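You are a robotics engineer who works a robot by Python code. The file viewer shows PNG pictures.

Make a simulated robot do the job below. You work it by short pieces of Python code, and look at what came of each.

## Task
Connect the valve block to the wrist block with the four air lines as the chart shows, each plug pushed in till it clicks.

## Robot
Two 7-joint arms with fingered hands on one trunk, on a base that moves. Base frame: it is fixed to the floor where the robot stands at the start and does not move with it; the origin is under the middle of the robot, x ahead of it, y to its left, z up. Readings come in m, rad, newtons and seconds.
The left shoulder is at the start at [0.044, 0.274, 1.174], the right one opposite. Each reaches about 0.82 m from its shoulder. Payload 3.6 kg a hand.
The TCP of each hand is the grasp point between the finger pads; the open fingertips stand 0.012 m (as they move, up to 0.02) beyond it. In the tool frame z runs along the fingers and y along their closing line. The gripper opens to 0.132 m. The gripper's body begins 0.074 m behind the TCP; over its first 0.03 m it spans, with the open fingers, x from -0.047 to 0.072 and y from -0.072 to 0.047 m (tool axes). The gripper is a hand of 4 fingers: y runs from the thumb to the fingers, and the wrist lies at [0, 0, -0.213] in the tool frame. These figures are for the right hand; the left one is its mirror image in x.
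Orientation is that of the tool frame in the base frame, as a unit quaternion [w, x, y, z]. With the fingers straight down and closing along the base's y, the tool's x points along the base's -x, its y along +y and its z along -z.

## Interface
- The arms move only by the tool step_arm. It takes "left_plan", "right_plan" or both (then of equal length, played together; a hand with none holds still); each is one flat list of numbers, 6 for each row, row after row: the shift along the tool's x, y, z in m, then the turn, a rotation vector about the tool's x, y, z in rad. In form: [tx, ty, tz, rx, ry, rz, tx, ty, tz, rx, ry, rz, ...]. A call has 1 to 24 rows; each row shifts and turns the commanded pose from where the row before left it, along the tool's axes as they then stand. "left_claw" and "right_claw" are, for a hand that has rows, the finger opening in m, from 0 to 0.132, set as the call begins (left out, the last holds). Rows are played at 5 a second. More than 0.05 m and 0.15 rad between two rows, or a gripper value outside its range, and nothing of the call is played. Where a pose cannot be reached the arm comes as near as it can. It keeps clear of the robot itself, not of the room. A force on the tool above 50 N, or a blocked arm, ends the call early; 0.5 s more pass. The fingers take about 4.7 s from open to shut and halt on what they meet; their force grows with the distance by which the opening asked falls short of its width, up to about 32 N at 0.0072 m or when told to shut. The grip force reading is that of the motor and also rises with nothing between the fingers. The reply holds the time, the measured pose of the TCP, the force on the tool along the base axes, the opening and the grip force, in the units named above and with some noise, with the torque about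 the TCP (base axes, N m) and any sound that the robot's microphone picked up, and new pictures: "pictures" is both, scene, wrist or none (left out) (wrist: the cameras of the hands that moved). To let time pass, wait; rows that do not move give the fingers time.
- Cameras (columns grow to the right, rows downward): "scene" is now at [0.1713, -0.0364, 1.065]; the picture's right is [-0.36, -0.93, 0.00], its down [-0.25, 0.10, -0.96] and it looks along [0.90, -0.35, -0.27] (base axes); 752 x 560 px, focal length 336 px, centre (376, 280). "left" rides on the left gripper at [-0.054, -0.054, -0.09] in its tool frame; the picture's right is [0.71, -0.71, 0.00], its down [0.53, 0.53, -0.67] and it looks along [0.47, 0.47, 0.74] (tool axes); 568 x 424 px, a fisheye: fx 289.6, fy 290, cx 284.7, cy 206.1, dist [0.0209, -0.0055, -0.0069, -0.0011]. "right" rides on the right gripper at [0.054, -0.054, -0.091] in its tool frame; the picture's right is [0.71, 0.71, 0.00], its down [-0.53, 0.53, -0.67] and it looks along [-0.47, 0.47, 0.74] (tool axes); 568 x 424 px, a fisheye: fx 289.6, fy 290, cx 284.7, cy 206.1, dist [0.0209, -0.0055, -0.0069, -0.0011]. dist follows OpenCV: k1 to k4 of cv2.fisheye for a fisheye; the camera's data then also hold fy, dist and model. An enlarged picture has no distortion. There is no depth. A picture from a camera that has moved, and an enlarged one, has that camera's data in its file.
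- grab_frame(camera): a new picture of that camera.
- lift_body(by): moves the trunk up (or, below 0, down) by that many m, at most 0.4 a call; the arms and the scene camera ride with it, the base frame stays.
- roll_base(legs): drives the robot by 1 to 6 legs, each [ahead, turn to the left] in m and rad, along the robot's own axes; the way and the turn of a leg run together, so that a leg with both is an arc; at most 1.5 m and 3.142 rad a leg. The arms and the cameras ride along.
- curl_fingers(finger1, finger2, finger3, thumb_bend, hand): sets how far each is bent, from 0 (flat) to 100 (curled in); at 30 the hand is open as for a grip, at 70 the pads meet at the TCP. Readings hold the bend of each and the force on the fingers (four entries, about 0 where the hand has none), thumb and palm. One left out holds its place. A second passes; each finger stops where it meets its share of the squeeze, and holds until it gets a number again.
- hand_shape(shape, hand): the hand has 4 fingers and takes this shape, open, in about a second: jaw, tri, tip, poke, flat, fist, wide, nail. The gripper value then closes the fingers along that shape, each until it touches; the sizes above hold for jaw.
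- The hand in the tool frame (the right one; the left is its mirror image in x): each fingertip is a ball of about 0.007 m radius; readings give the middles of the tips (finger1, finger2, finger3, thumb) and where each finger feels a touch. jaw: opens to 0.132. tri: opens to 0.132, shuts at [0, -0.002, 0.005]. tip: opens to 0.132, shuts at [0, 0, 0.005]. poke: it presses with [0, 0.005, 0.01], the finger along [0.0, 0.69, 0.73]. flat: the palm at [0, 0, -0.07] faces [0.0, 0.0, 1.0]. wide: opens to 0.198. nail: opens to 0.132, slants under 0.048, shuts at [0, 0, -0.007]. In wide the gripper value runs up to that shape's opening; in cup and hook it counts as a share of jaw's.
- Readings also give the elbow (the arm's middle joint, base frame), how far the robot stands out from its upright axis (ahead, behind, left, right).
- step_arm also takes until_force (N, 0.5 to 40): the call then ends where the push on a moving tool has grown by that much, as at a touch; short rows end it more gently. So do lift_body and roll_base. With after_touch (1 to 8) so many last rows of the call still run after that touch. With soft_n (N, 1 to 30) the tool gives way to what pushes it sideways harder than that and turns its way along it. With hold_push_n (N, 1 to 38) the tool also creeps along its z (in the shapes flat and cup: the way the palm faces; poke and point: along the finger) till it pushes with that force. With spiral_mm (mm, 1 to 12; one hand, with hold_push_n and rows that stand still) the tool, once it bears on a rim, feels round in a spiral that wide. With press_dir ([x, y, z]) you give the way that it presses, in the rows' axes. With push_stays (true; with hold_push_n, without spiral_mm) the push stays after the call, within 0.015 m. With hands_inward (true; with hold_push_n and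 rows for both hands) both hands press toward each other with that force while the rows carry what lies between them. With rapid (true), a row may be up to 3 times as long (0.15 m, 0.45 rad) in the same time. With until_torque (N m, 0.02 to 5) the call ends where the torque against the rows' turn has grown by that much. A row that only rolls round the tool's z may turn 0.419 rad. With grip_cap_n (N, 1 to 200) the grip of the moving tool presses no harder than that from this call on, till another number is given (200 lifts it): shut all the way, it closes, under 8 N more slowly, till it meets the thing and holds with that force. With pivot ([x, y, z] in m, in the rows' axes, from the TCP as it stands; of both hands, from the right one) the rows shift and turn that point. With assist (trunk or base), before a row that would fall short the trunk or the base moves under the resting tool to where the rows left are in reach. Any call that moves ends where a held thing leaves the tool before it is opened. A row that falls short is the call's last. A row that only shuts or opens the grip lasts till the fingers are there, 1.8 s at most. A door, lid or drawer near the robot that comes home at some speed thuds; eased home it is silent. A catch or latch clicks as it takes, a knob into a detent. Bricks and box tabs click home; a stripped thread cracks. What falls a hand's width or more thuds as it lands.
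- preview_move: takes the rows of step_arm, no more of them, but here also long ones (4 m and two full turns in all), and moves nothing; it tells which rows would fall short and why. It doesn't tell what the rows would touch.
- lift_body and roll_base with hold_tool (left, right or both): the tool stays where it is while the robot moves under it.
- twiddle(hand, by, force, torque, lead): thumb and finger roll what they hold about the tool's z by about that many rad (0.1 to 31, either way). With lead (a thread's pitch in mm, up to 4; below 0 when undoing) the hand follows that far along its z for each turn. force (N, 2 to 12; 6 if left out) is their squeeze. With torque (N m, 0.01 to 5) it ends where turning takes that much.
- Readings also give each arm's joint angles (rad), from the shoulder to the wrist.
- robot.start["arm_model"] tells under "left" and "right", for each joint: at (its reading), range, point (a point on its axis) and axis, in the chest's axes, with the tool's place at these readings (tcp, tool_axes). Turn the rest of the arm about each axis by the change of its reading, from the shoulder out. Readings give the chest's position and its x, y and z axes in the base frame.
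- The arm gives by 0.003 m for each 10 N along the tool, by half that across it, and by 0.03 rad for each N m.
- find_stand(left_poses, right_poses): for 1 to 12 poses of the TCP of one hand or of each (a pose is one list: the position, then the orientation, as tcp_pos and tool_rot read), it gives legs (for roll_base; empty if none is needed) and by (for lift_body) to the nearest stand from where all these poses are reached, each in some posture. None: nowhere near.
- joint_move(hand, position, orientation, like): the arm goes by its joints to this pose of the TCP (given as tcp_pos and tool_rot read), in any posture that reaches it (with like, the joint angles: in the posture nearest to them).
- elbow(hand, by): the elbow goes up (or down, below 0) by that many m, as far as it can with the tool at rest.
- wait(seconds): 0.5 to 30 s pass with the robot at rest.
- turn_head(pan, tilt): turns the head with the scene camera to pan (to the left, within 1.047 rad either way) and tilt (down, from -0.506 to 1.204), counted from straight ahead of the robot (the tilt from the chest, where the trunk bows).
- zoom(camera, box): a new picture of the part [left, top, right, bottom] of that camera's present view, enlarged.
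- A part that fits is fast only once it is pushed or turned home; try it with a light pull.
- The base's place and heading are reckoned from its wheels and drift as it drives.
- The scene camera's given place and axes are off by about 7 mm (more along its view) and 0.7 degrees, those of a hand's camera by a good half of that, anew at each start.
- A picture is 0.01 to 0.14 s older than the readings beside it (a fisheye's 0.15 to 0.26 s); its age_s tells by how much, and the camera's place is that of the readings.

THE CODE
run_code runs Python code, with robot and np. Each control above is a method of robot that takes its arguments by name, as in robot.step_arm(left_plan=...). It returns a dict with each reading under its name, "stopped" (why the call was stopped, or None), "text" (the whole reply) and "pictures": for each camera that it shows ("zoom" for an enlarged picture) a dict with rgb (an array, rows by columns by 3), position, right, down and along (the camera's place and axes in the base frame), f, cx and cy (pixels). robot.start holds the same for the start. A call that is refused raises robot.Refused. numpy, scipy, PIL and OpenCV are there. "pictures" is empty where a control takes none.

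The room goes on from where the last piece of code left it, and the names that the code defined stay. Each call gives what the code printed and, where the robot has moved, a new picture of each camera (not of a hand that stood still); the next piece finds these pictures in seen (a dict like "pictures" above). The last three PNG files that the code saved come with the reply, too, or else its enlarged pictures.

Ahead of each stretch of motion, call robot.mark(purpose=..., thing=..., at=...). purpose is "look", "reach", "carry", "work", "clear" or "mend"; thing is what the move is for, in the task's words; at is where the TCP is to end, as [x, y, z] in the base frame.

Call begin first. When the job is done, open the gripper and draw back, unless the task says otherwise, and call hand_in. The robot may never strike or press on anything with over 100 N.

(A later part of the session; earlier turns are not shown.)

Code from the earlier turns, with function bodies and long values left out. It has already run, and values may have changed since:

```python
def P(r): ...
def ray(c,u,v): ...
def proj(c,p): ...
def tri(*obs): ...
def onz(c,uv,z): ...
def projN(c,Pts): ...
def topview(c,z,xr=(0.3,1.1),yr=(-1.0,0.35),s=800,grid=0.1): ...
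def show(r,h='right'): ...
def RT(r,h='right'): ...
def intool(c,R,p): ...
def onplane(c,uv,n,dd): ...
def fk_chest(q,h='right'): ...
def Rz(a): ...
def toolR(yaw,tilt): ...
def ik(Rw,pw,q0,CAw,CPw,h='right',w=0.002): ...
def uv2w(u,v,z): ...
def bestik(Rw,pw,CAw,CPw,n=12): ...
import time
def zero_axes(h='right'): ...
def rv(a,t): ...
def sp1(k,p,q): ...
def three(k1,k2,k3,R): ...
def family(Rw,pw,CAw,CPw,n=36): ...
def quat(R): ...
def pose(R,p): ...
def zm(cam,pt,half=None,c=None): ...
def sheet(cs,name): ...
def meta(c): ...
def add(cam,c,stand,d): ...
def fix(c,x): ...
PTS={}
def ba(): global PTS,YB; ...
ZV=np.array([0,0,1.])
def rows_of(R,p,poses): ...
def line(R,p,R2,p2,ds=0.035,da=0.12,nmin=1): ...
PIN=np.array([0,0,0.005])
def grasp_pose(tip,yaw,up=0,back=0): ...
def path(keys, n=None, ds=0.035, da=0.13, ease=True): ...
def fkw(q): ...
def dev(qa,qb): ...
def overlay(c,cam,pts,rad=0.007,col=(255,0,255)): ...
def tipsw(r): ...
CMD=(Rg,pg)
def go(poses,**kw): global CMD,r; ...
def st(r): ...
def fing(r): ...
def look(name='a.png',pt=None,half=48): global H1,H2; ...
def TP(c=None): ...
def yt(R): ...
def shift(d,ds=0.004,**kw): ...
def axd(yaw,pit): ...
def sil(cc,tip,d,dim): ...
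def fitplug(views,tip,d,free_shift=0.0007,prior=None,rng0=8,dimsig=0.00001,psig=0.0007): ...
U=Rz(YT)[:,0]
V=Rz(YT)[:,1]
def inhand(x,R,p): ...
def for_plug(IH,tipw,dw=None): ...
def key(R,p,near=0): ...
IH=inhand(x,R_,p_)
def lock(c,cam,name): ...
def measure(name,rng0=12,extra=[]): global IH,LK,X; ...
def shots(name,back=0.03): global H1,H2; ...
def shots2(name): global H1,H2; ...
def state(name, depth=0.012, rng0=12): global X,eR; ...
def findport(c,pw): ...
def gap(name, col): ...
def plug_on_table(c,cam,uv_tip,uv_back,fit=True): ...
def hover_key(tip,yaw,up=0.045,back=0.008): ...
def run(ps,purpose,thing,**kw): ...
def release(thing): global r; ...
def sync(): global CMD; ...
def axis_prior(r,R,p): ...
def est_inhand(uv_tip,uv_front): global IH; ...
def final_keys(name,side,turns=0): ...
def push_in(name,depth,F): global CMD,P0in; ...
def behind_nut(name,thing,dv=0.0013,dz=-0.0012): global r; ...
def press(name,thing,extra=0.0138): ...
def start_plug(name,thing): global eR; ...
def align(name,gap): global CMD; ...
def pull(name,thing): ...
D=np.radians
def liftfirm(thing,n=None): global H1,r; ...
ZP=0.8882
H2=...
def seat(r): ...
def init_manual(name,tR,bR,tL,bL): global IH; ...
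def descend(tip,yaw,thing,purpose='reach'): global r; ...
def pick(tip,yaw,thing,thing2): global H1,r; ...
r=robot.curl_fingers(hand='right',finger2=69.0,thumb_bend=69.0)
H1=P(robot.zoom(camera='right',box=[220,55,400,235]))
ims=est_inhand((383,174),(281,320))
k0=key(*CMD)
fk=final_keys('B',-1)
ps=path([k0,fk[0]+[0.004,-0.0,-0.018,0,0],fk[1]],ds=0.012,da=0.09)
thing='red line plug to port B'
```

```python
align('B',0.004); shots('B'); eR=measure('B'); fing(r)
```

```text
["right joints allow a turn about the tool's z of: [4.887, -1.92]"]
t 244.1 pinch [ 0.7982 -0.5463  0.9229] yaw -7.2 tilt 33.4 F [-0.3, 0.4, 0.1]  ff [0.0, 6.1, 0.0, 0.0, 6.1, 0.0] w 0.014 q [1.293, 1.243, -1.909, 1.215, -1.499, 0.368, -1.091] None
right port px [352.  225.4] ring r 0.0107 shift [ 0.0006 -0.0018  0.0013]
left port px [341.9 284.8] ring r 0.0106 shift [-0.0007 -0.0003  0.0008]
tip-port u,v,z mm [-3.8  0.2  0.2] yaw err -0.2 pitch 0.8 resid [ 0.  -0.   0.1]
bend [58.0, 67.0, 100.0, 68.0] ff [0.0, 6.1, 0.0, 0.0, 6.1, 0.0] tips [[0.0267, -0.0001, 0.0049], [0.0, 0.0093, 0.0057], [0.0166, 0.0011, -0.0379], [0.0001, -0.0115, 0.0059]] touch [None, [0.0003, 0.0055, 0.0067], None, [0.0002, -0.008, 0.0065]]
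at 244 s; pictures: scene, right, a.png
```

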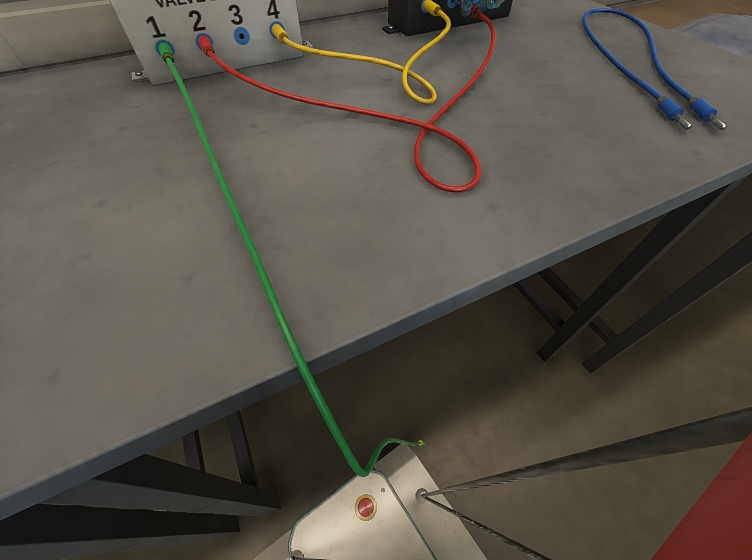

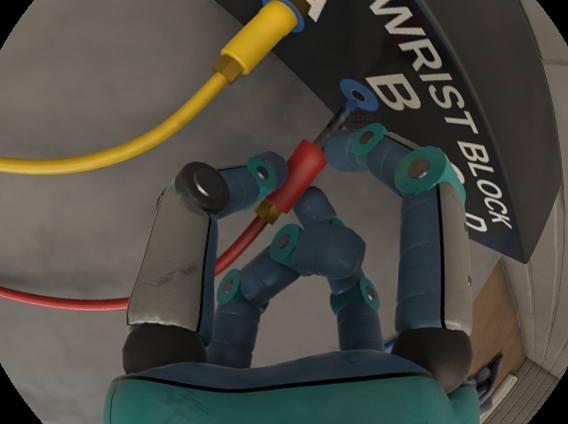

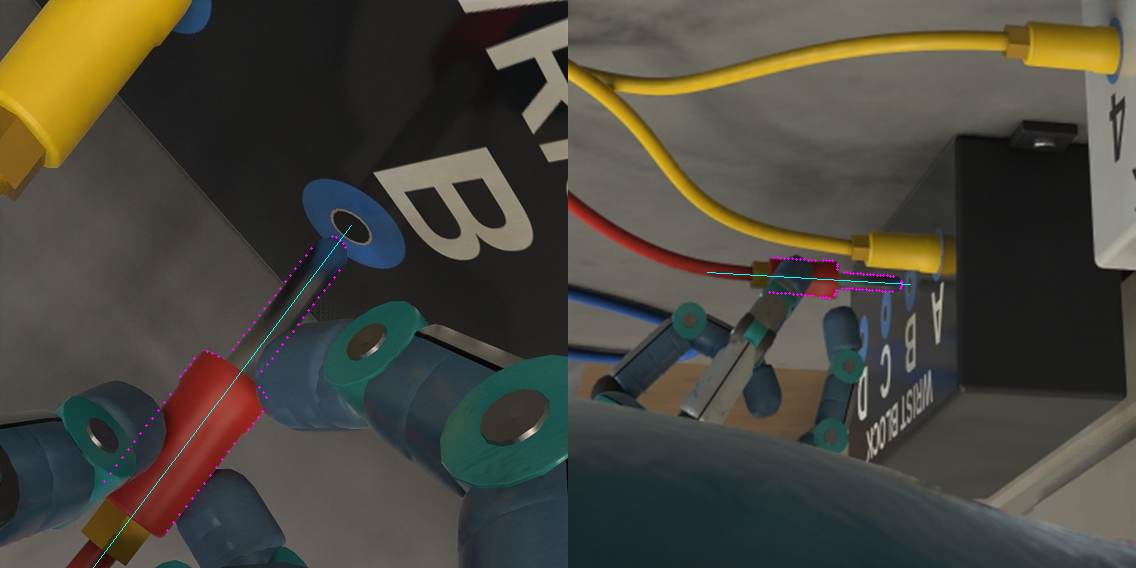

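```python
robot.mark(purpose='work',thing=thing,at=(CMD[1]+0.016*U).tolist())
push_in('B',0.013,7); time.sleep(0.3); shots('B'); sheet([H1,H2],'a.png')
```

```text
["right joints allow a turn about the tool's z of: [5.061, -1.745]"]
t 247.0 pinch [ 0.8142 -0.5499  0.9238] yaw -6.8 tilt 32.8 F [-2.2, 0.7, -0.9]  ff [0.0, 3.6, 0.0, 0.1, 4.3, 0.0] w 0.0147 q [1.251, 1.199, -1.827, 1.103, -1.367, 0.426, -1.267] None
bend [58.0, 68.0, 100.0, 68.0] ff [0.0, 3.6, 0.0, 0.1, 4.3, 0.0] tips [[0.0267, -0.0001, 0.0049], [-0.0001, 0.0092, 0.0057], [0.0166, 0.0011, -0.0379], [0.0007, -0.0144, 0.006]] touch [None, [0.0003, 0.0048, 0.0076], None, [-0.0006, -0.0093, 0.0068]]
depth 0.01168561748161097
at 247 s; pictures: scene, right, a.png
```

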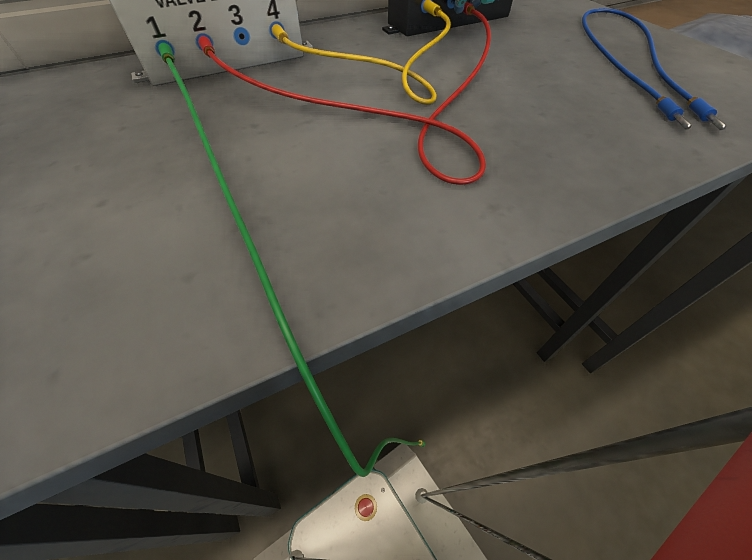

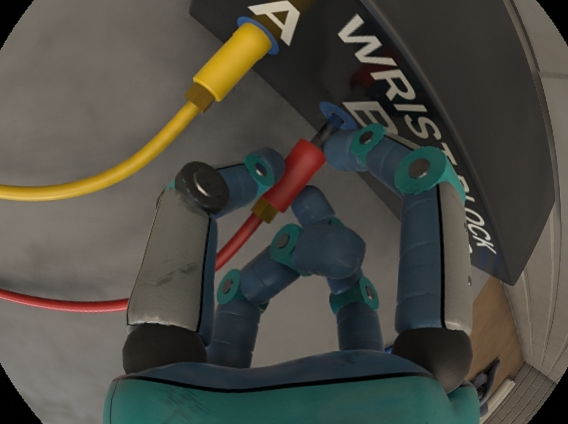

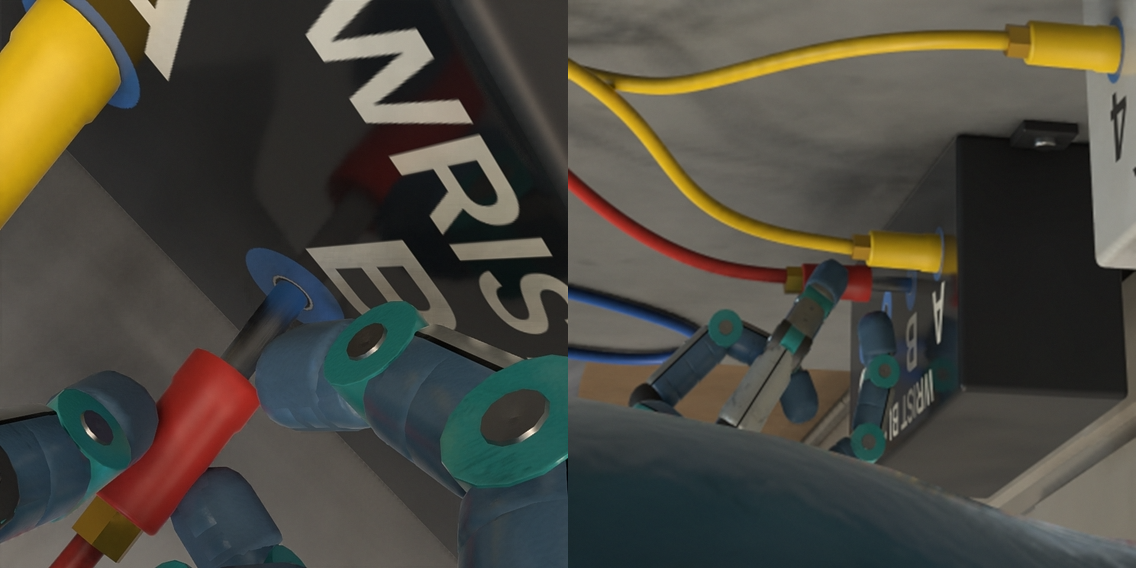

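```python
X[:3]=PTS['B']+0.011*U
try: behind_nut('B',thing,dv=0.0008,dz=-0.001)
except Exception as e: print('err',e)
X[:3]=PTS['B']+0.011*U; time.sleep(0.3); shots('B'); sheet([H1,H2],'a.png')
```

```text
["right joints allow a turn about the tool's z of: [4.887, -3.316]"]
t 249.9 pinch [ 0.7923 -0.5454  0.9193] yaw -8.1 tilt 42.7 F [0.1, -0.4, 0.4]  ff [0.0, 0.0, 0.0, 0.1, 0.0, 0.1] w 0.0189 q [1.185, 1.307, -1.826, 1.36, -2.316, 0.267, -0.337] None
t 251.1 pinch [ 0.7923 -0.5453  0.9195] yaw -8.0 tilt 42.8 F [-0.2, 1.8, -0.1] [-0.36, 0.64, 0.3] ff [0.0, 0.1, 0.1, 0.0, 0.6, 0.0] w 0.0141 q [1.185, 1.307, -1.826, 1.36, -2.313, 0.267, -0.339] None
bend [57.0, 69.0, 100.0, 71.0] ff [0.0, 0.1, 0.1, 0.0, 0.6, 0.0] tips [[0.028, 0.0001, 0.0053], [-0.0003, 0.0108, 0.0037], [0.0166, 0.0011, -0.0379], [-0.0002, -0.0067, 0.0051]] touch [None, None, None, [0.0032, -0.003, 0.0095]]
right port px [423.8 127.8] ring r 0.0106 shift [ 0.0004 -0.0009  0.0009]
left port px [347.9 292.3] ring r 0.0106 shift [ 0.0002  0.0006 -0.0024]
depth 12.7 mm yaw 3.8 pitch 6.0; pinch 72.9 mm behind tip, off v 1.5 z 6.2
at 251 s; pictures: scene, right, a.png
```

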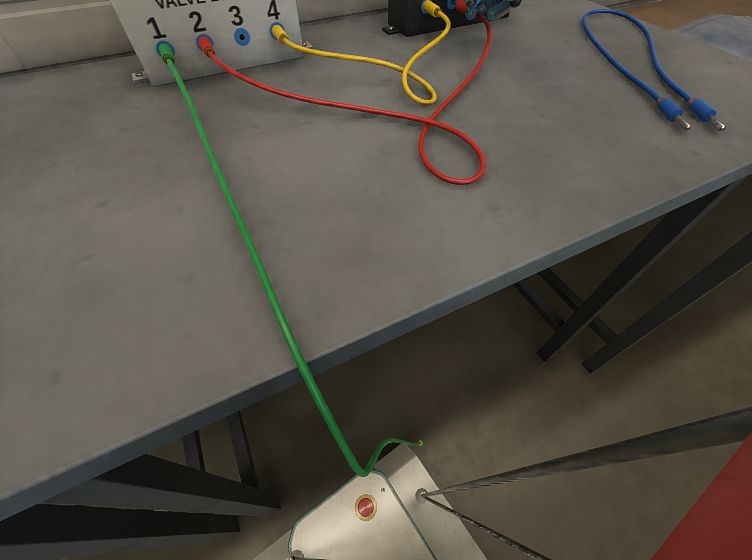

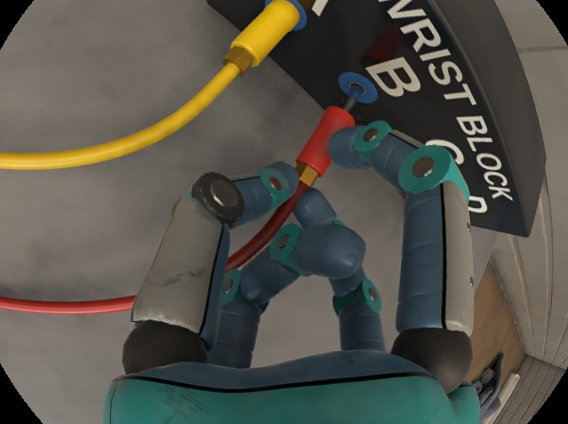

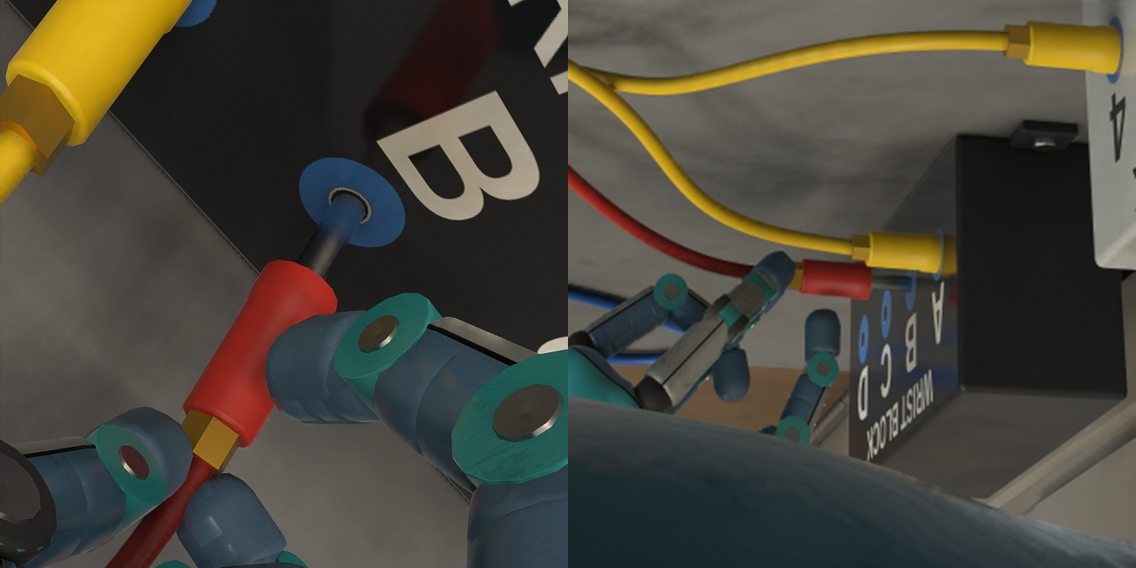

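```python
r=robot.wait(seconds=0.5); st(r); fing(r); seat(r); time.sleep(0.2); shots('B'); sheet([H1,H2],'a.png')
```

```text
t 251.6 pinch [ 0.7926 -0.5452  0.9194] yaw -8.0 tilt 42.8 F [0.2, 0.6, -0.2] [0.26, 1.14, 0.34] ff [0.1, 0.1, 0.0, 0.0, 0.7, 0.0] w 0.0141 q [1.185, 1.306, -1.827, 1.358, -2.313, 0.267, -0.339] None
bend [57.0, 69.0, 100.0, 69.0] ff [0.1, 0.1, 0.0, 0.0, 0.7, 0.0] tips [[0.028, 0.0001, 0.0053], [-0.0003, 0.0108, 0.0037], [0.0166, 0.0011, -0.0379], [0.0004, -0.006, 0.0041]] touch [None, None, None, [0.0027, -0.0029, 0.0078]]
contact angles below the tips [12.0]
at 252 s; pictures: scene, a.png
```

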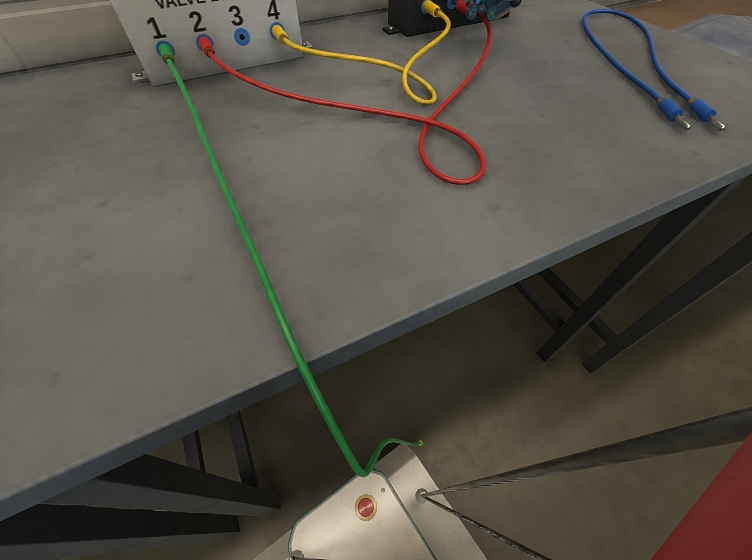

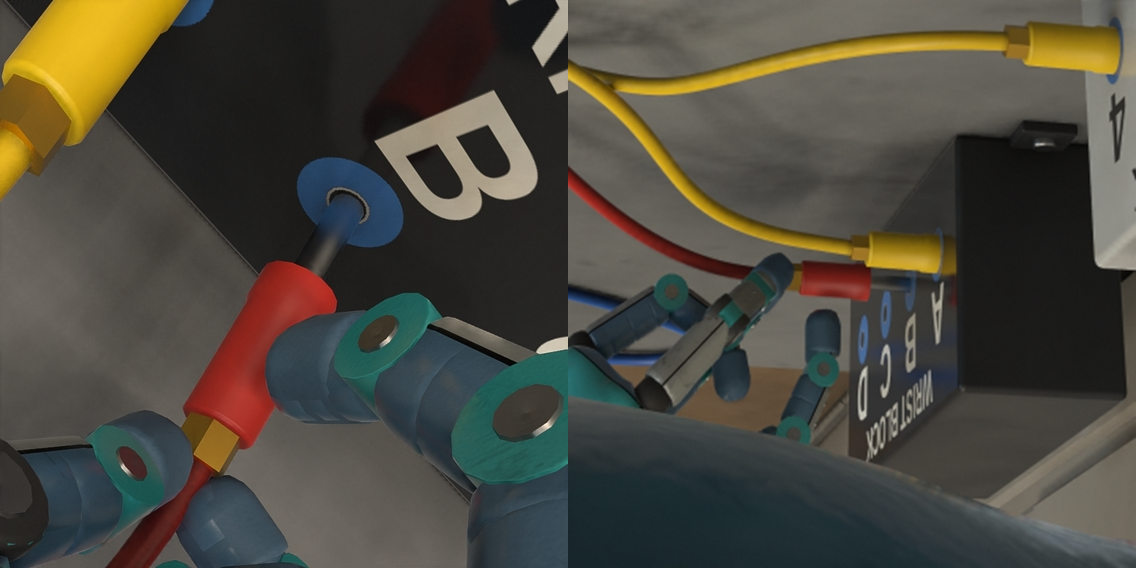

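```python
r=robot.curl_fingers(hand='right',finger2=76,thumb_bend=72.5); st(r); fing(r); seat(r); time.sleep(0.3); shots('B'); sheet([H1,H2],'a.png')
```

```text
t 252.9 pinch [ 0.7924 -0.5453  0.9194] yaw -8.0 tilt 42.8 F [0.3, 1.4, -0.2] [-0.08, 0.65, 0.17] ff [0.1, 0.2, 0.0, 0.0, 0.6, 0.0] w 0.0141 q [1.185, 1.307, -1.827, 1.358, -2.313, 0.267, -0.339] None
bend [57.0, 69.0, 100.0, 69.0] ff [0.1, 0.2, 0.0, 0.0, 0.6, 0.0] tips [[0.028, 0.0001, 0.0053], [-0.0003, 0.0108, 0.0037], [0.0166, 0.0011, -0.0379], [0.0004, -0.006, 0.0041]] touch [None, None, None, [0.004, -0.0024, 0.0087]]
contact angles below the tips [8.0]
at 253 s; pictures: scene, a.png
```

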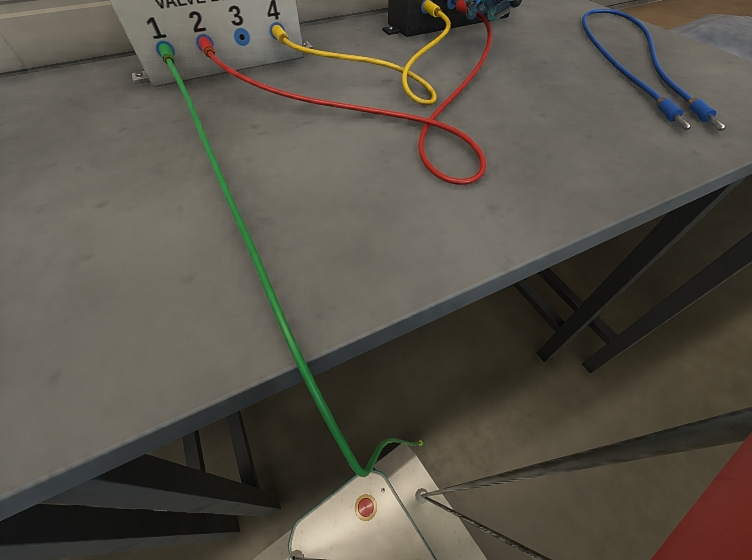

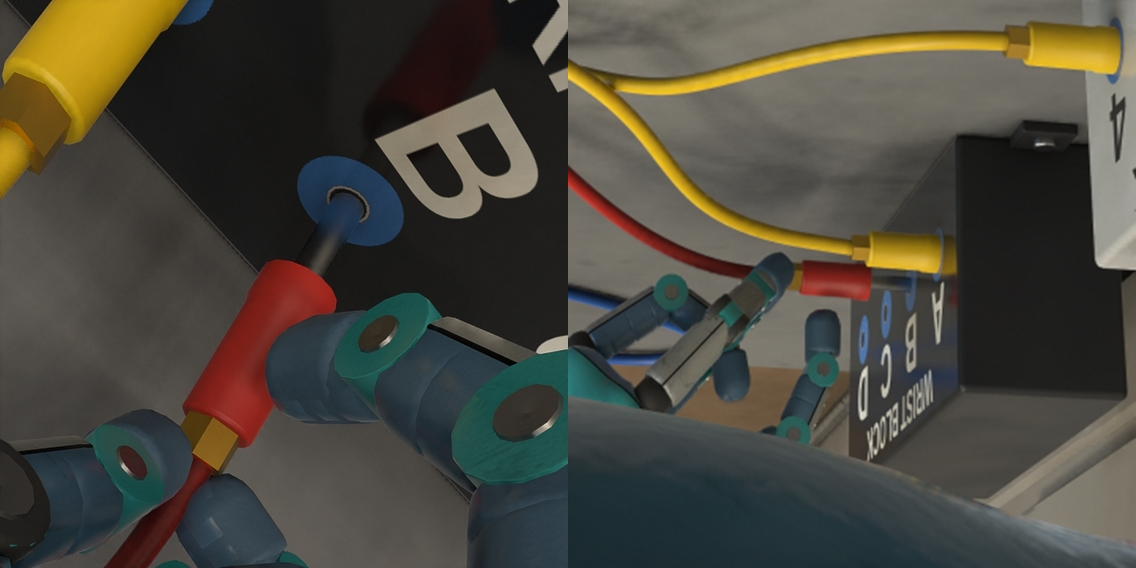

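```python
print(r['text']); H1=P(robot.zoom(camera='right',box=[230,140,400,310])); sheet([H1],'a.png')
```

```text
time_s: 252.9
left_tcp_pos: [0.7714, 0.3392, 1.091]
left_tool_rot: [0.08, 0.937, -0.339, 0.035]
left_force: [-0.1, -0.2, 0.5]
left_mean force: [0.04, -0.16, 0.23]
left_ft_torque: [0.02, -0.01, -0.01]
left_width: 0.1317
left_grasp_force: 0.0
left_shape: jaw
left_bend: [30.0, 30.0, 30.0, 30.0]
left_finger forces: [0.1, 0.0, 0.0, 0.0, 0.0, 0.0]
left_fingertips: [[-0.0724, -0.0002, 0.0046], [0.0002, 0.0729, 0.0057], [0.0729, -0.0004, 0.0054], [0.0003, -0.0732, 0.0053]]
left_joint angles: [1.58, 1.065, -1.574, 1.18, -1.134, 1.37, 1.25]
left_elbow: [0.4895, 0.4627, 1.3305]
right_tcp_pos: [0.789, -0.5448, 0.9231]
right_tool_rot: [0.026, 0.929, -0.065, 0.364]
right_force: [0.3, 1.4, -0.2]
right_mean force: [-0.08, 0.65, 0.17]
right_ft_torque: [-0.01, 0.0, -0.01]
right_width: 0.0141
right_grasp_force: 0.5
right_shape: fingers
right_bend: [57.0, 69.0, 100.0, 69.0]
right_finger forces: [0.1, 0.2, 0.0, 0.0, 0.6, 0.0]
right_fingertips: [[0.028, 0.0001, 0.0053], [-0.0003, 0.0108, 0.0037], [0.0166, 0.0011, -0.0379], [0.0004, -0.006, 0.0041]]
right_touch: [-, -, -, [0.004, -0.0024, 0.0087]]
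right_joint angles: [1.185, 1.307, -1.827, 1.358, -2.313, 0.267, -0.339]
right_elbow: [0.4161, -0.5377, 1.262]
trunk travel left (down, up): [-0.528, 0.148]
robot x, y, heading: [0.2083, 0.0016, 0.0]
stands out: [0.633, 0.259, 0.534, 0.611]
chest position: [0.2074, 0.0011, 1.2517]
chest axes: [[1.0, 0.0002, -0.0071], [-0.0002, 1.0, -0.0001], [0.0071, 0.0001, 1.0]]
head pan, tilt: [-0.6, 0.948]
at 253 s; pictures: a.png
```

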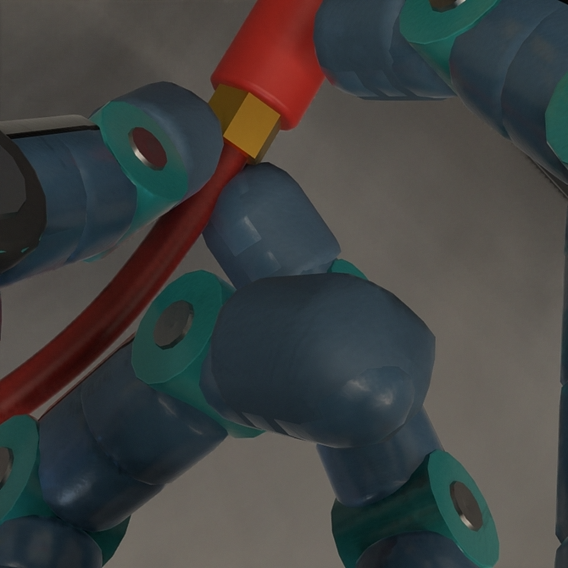

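```python
r=robot.curl_fingers(hand='right',finger2=77); st(r); fing(r); seat(r); time.sleep(0.3); shots('B'); sheet([H1,H2],'a.png')
```

```text
t 254.2 pinch [ 0.7922 -0.5452  0.9196] yaw -8.0 tilt 42.8 F [-0.3, 1.8, -0.8] [-0.62, 1.36, 0.17] ff [0.0, 0.2, 0.0, 0.1, 0.7, 0.0] w 0.0141 q [1.185, 1.307, -1.827, 1.36, -2.313, 0.267, -0.339] None
bend [57.0, 68.0, 100.0, 71.0] ff [0.0, 0.2, 0.0, 0.1, 0.7, 0.0] tips [[0.028, 0.0001, 0.0053], [-0.0003, 0.0108, 0.0037], [0.0166, 0.0011, -0.0379], [-0.0003, -0.0055, 0.0049]] touch [None, None, None, [0.0047, -0.0023, 0.0081]]
contact angles below the tips [-9.0]
at 254 s; pictures: scene, a.png
```

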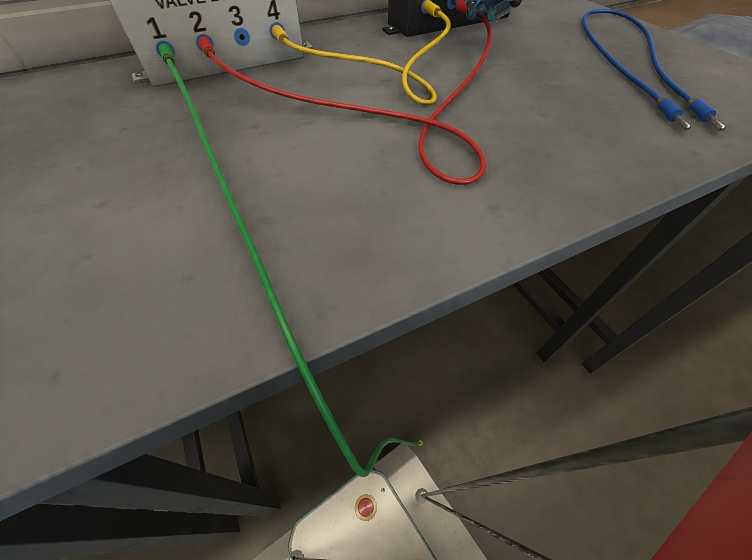

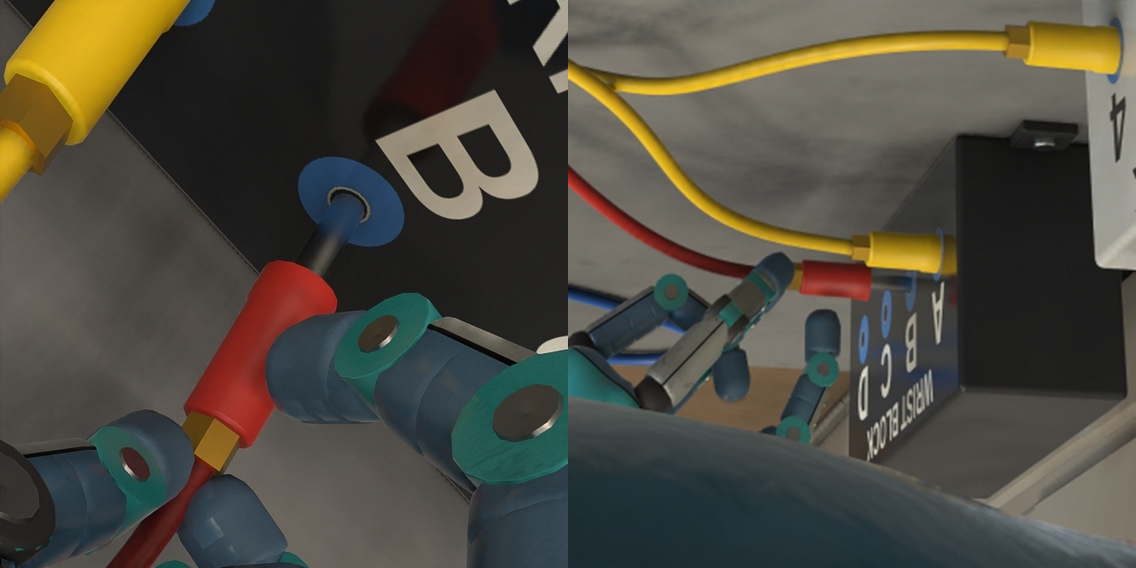

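```python
robot.mark(purpose='mend',thing=thing,at=(CMD[1]-0.001*ZV).tolist())
r=robot.curl_fingers(hand='right',finger2=65,thumb_bend=65); fing(r)
shift(-0.0012*ZV-0.001*U-0.0005*V); 
r=robot.curl_fingers(hand='right',finger2=76,thumb_bend=72.5); st(r); fing(r); seat(r); print(r['right_grasp_force']); time.sleep(0.3); shots('B'); sheet([H1,H2],'a.png')
```

```text
bend [57.0, 65.0, 100.0, 65.0] ff [0.0, 0.0, 0.0, 0.0, 0.0, 0.0] tips [[0.028, 0.0001, 0.0053], [-0.0001, 0.0142, 0.0054], [0.0166, 0.0011, -0.0379], [0.0007, -0.0154, 0.0042]] touch None
["right joints allow a turn about the tool's z of: [4.887, -3.316]"]
t 256.9 pinch [ 0.7916 -0.5449  0.919 ] yaw -8.0 tilt 42.8 F [-0.1, 2.4, 0.6] [-0.65, 0.82, 0.14] ff [0.1, 0.0, 0.1, 0.1, 0.5, 0.0] w 0.0141 q [1.18, 1.307, -1.822, 1.361, -2.32, 0.265, -0.335] None
bend [57.0, 67.0, 100.0, 70.0] ff [0.1, 0.0, 0.1, 0.1, 0.5, 0.0] tips [[0.028, 0.0001, 0.0053], [0.0, 0.0121, 0.0051], [0.0166, 0.0011, -0.0379], [0.0, -0.0053, 0.0043]] touch [None, None, None, [0.0044, -0.0031, 0.0092]]
contact angles below the tips [5.0]
0.5
at 257 s; pictures: scene, a.png
```

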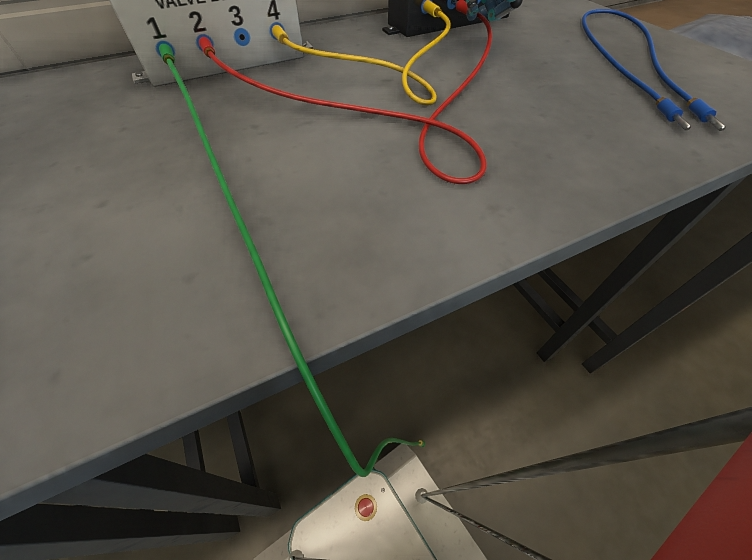

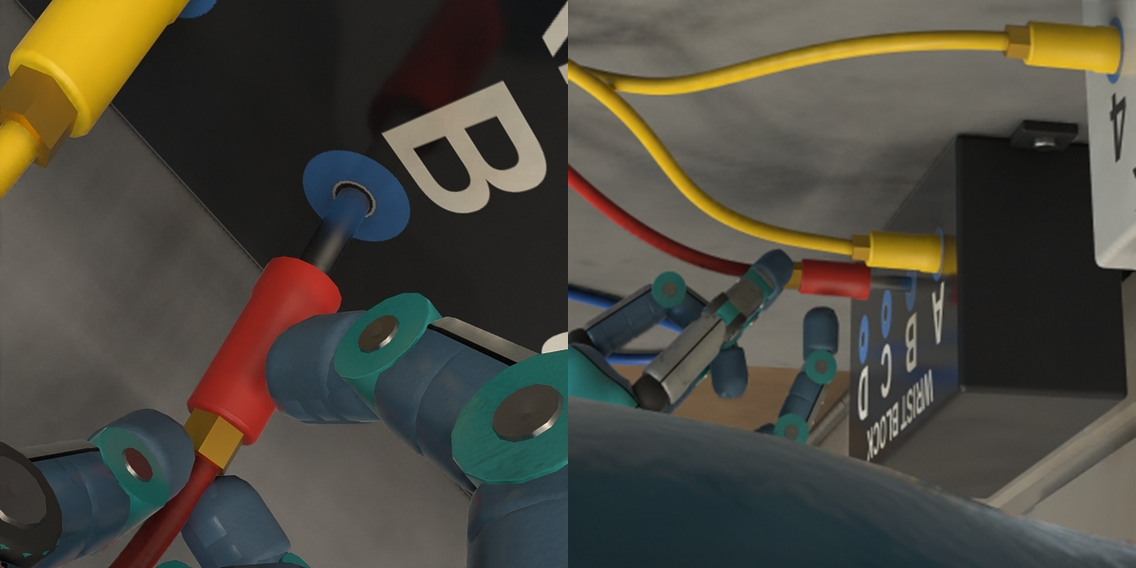

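```python
r=robot.curl_fingers(hand='right',finger2=77,thumb_bend=76); st(r); fing(r); seat(r); print(r['right_grasp_force']); time.sleep(0.3); shots('B'); sheet([H1,H2],'a.png')
```

```text
t 258.2 pinch [ 0.7921 -0.5449  0.9186] yaw -8.1 tilt 42.8 F [0.7, 2.2, 0.2] [0.46, 1.44, 0.16] ff [0.0, 0.0, 0.0, 0.0, 0.4, 0.0] w 0.014 q [1.182, 1.307, -1.822, 1.358, -2.318, 0.265, -0.337] None
bend [57.0, 67.0, 100.0, 72.0] ff [0.0, 0.0, 0.0, 0.0, 0.4, 0.0] tips [[0.028, 0.0001, 0.0053], [0.0002, 0.0123, 0.0044], [0.0166, 0.0011, -0.0379], [-0.0001, -0.0038, 0.004]] touch [None, None, None, [0.0039, -0.0017, 0.0079]]
contact angles below the tips [1.0]
0.5
at 258 s; pictures: scene, a.png
```

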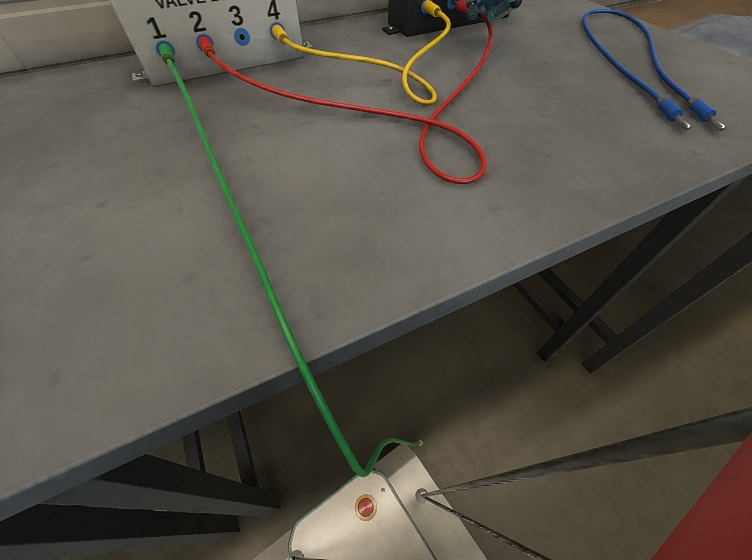

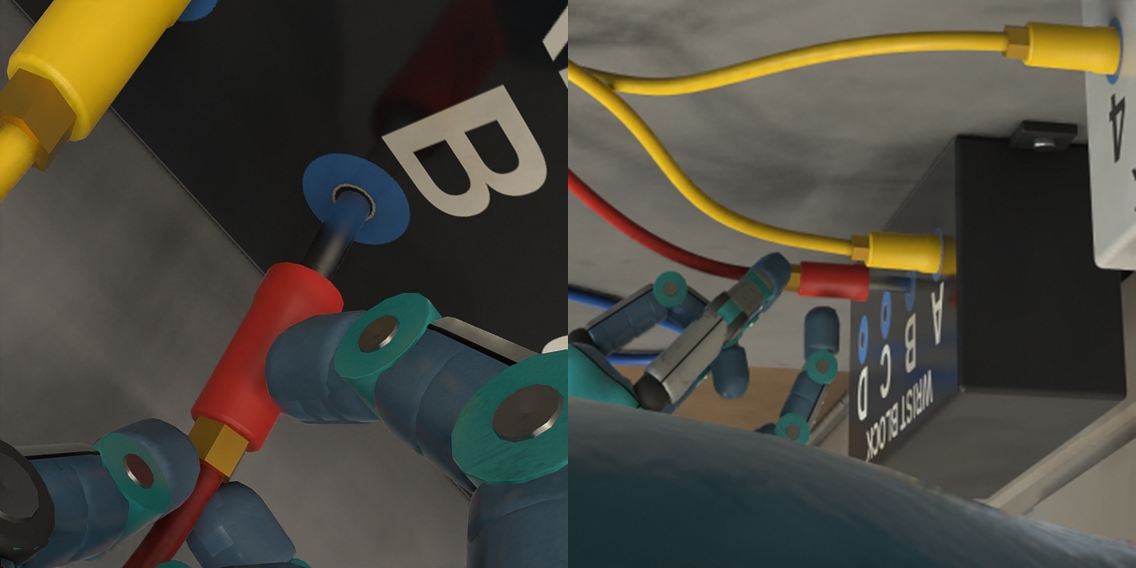

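```python
robot.mark(purpose='work',thing=thing,at=(CMD[1]+0.022*U).tolist())
shift(0.003*V+0.001*ZV+0.002*U); st(r); fing(r)
X[:3]=PTS['B']+0.012*U
if press('B',thing): pull('B',thing)
```

```text
["right joints allow a turn about the tool's z of: [4.887, -3.316]"]
t 258.9 pinch [ 0.7925 -0.5431  0.9188] yaw -8.1 tilt 42.8 F [-1.2, 1.4, 0.2]  ff [0.0, 0.3, 0.0, 0.0, 0.3, 0.1] w 0.0137 q [1.182, 1.304, -1.819, 1.361, -2.321, 0.274, -0.333] None
bend [57.0, 67.0, 100.0, 72.0] ff [0.0, 0.3, 0.0, 0.0, 0.3, 0.1] tips [[0.028, 0.0001, 0.0053], [-0.001, 0.0144, 0.0039], [0.0166, 0.0011, -0.0379], [0.0001, -0.0032, 0.0033]] touch [None, None, None, [0.0042, -0.0015, 0.0073]]
["right joints allow a turn about the tool's z of: [4.887, -3.491]", 'heard: snap']
t 262.6 pinch [ 0.8145 -0.5459  0.919 ] yaw -8.2 tilt 42.2 F [-22.8, 7.7, 1.0]  ff [0.0, 3.8, 0.0, 0.1, 12.5, 0.0] w 0.0137 q [1.286, 1.201, -1.997, 1.211, -2.053, 0.187, -0.489] None
bend [57.0, 67.0, 100.0, 73.0] ff [0.0, 3.8, 0.0, 0.1, 12.5, 0.0] tips [[0.028, 0.0001, 0.0053], [0.0001, 0.0131, 0.004], [0.0166, 0.0011, -0.0379], [0.0001, -0.0032, 0.0033]] touch [None, [0.0024, 0.0098, 0.0057], None, [0.0016, -0.0004, 0.0064]]
["right joints allow a turn about the tool's z of: [4.887, -3.491]"]
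t 264.1 pinch [ 0.8087 -0.545   0.9209] yaw -8.0 tilt 43.1 F [7.6, 0.9, 0.8]  ff [0.0, 0.1, 0.0, 0.1, 0.0, 0.1] w 0.0137 q [1.216, 1.26, -1.866, 1.286, -2.22, 0.239, -0.403] None
at 264 s; pictures: scene, right, a.png
```

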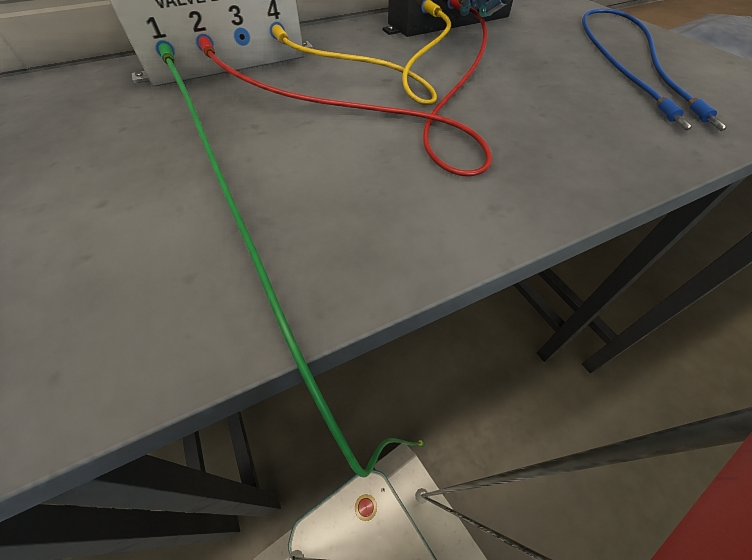

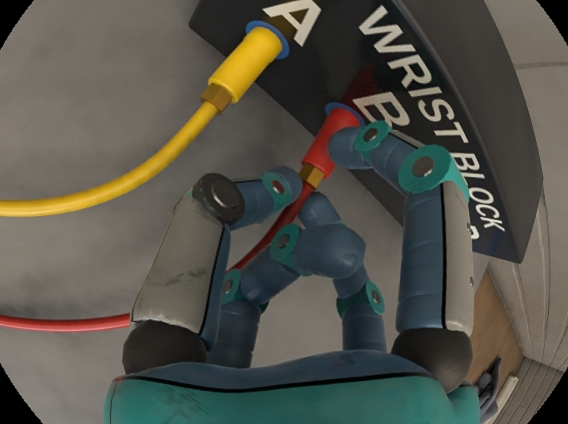

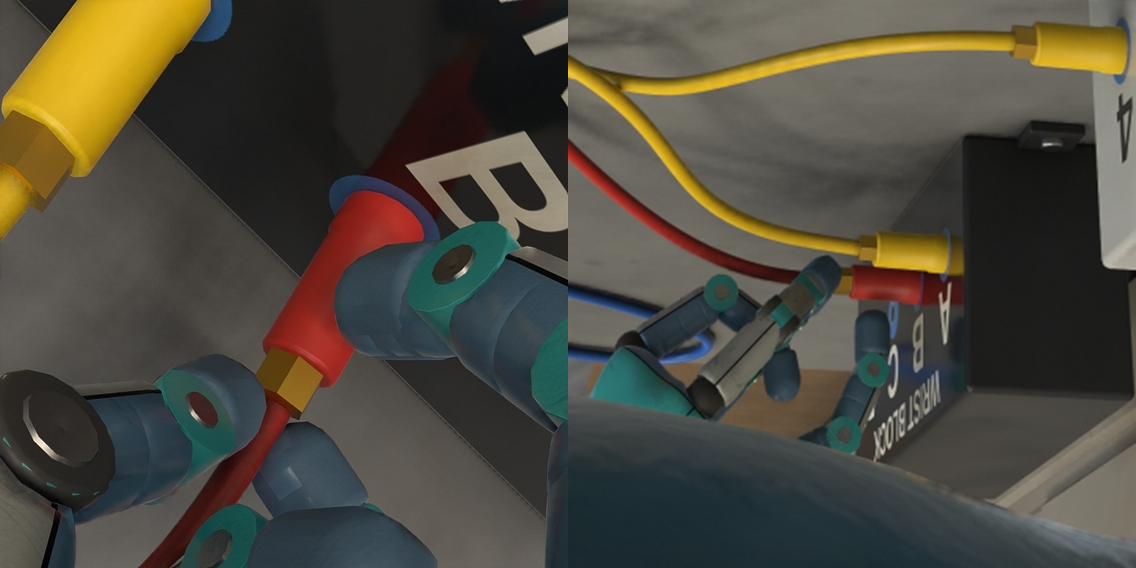

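```python
release(thing); st(r)
cs=robot.grab_frame(camera='scene')['pictures']['scene']
Z1=zm('scene',np.array([0.46,-0.60,ZP]),65); Z2=P(robot.zoom(camera='scene',box=[440,0,752,232])); sheet([Z1,Z2],'a.png')
print(robot.start['arm_model']['right'])
```

```text
bend [59.0, 62.0, 100.0, 63.0] ff [0.0, 0.0, 0.1, 0.1, 0.0, 0.0] tips [[0.0245, 0.0002, 0.0046], [0.0, 0.0198, 0.0056], [0.0166, 0.0011, -0.0379], [-0.0002, -0.0203, 0.0055]] touch None
t 265.0 pinch [ 0.8039 -0.5445  0.9198] yaw -8.0 tilt 42.8 F [-0.3, 0.4, 0.1] [2.32, -0.03, 0.17] ff [0.0, 0.0, 0.1, 0.1, 0.0, 0.0] w 0.0165 q [1.211, 1.264, -1.859, 1.297, -2.231, 0.246, -0.398] None
{'at': [0.13387, 2.5604, 0.34278, 1.81357, -0.50161, 1.63764, 2.02755], 'range': [[-1.15192, 2.96706], [-0.40143, 2.56563], [-2.56563, 2.56563], [0.03491, 2.51327], [-2.86234, 2.86234], [-2.00713, 2.00713], [-3.00197, 3.00197]], 'point': [[0.0192, -0.2145, 0.0015], [0.0218, -0.2825, 0.0017], [0.0138, -0.334, 0.0794], [0.0214, -0.4451, 0.2696], [0.1075, -0.4178, 0.3039], [0.2824, -0.3316, 0.3224], [0.2841, -0.3315, 0.2674]], 'axis': [[-0.0002, -0.9553, 0.2956], [-0.991, -0.0394, -0.1281], [-0.0855, -0.5506, 0.8304], [-0.4303, 0.7721, 0.4677], [0.8928, 0.4404, 0.0944], [-0.4413, 0.8973, -0.0125], [0.0304, 0.001, -0.9995]], 'slides': [False, False, False, False, False, False, False], 'tcp': [0.2889, -0.3314, 0.1096], 'tool_axes': [[-0.9995, -0.0004, -0.0304], [-0.0005, 1.0, 0.001], [0.0304, 0.001, -0.9995]]}
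at 265 s; pictures: scene, right, a.png
```

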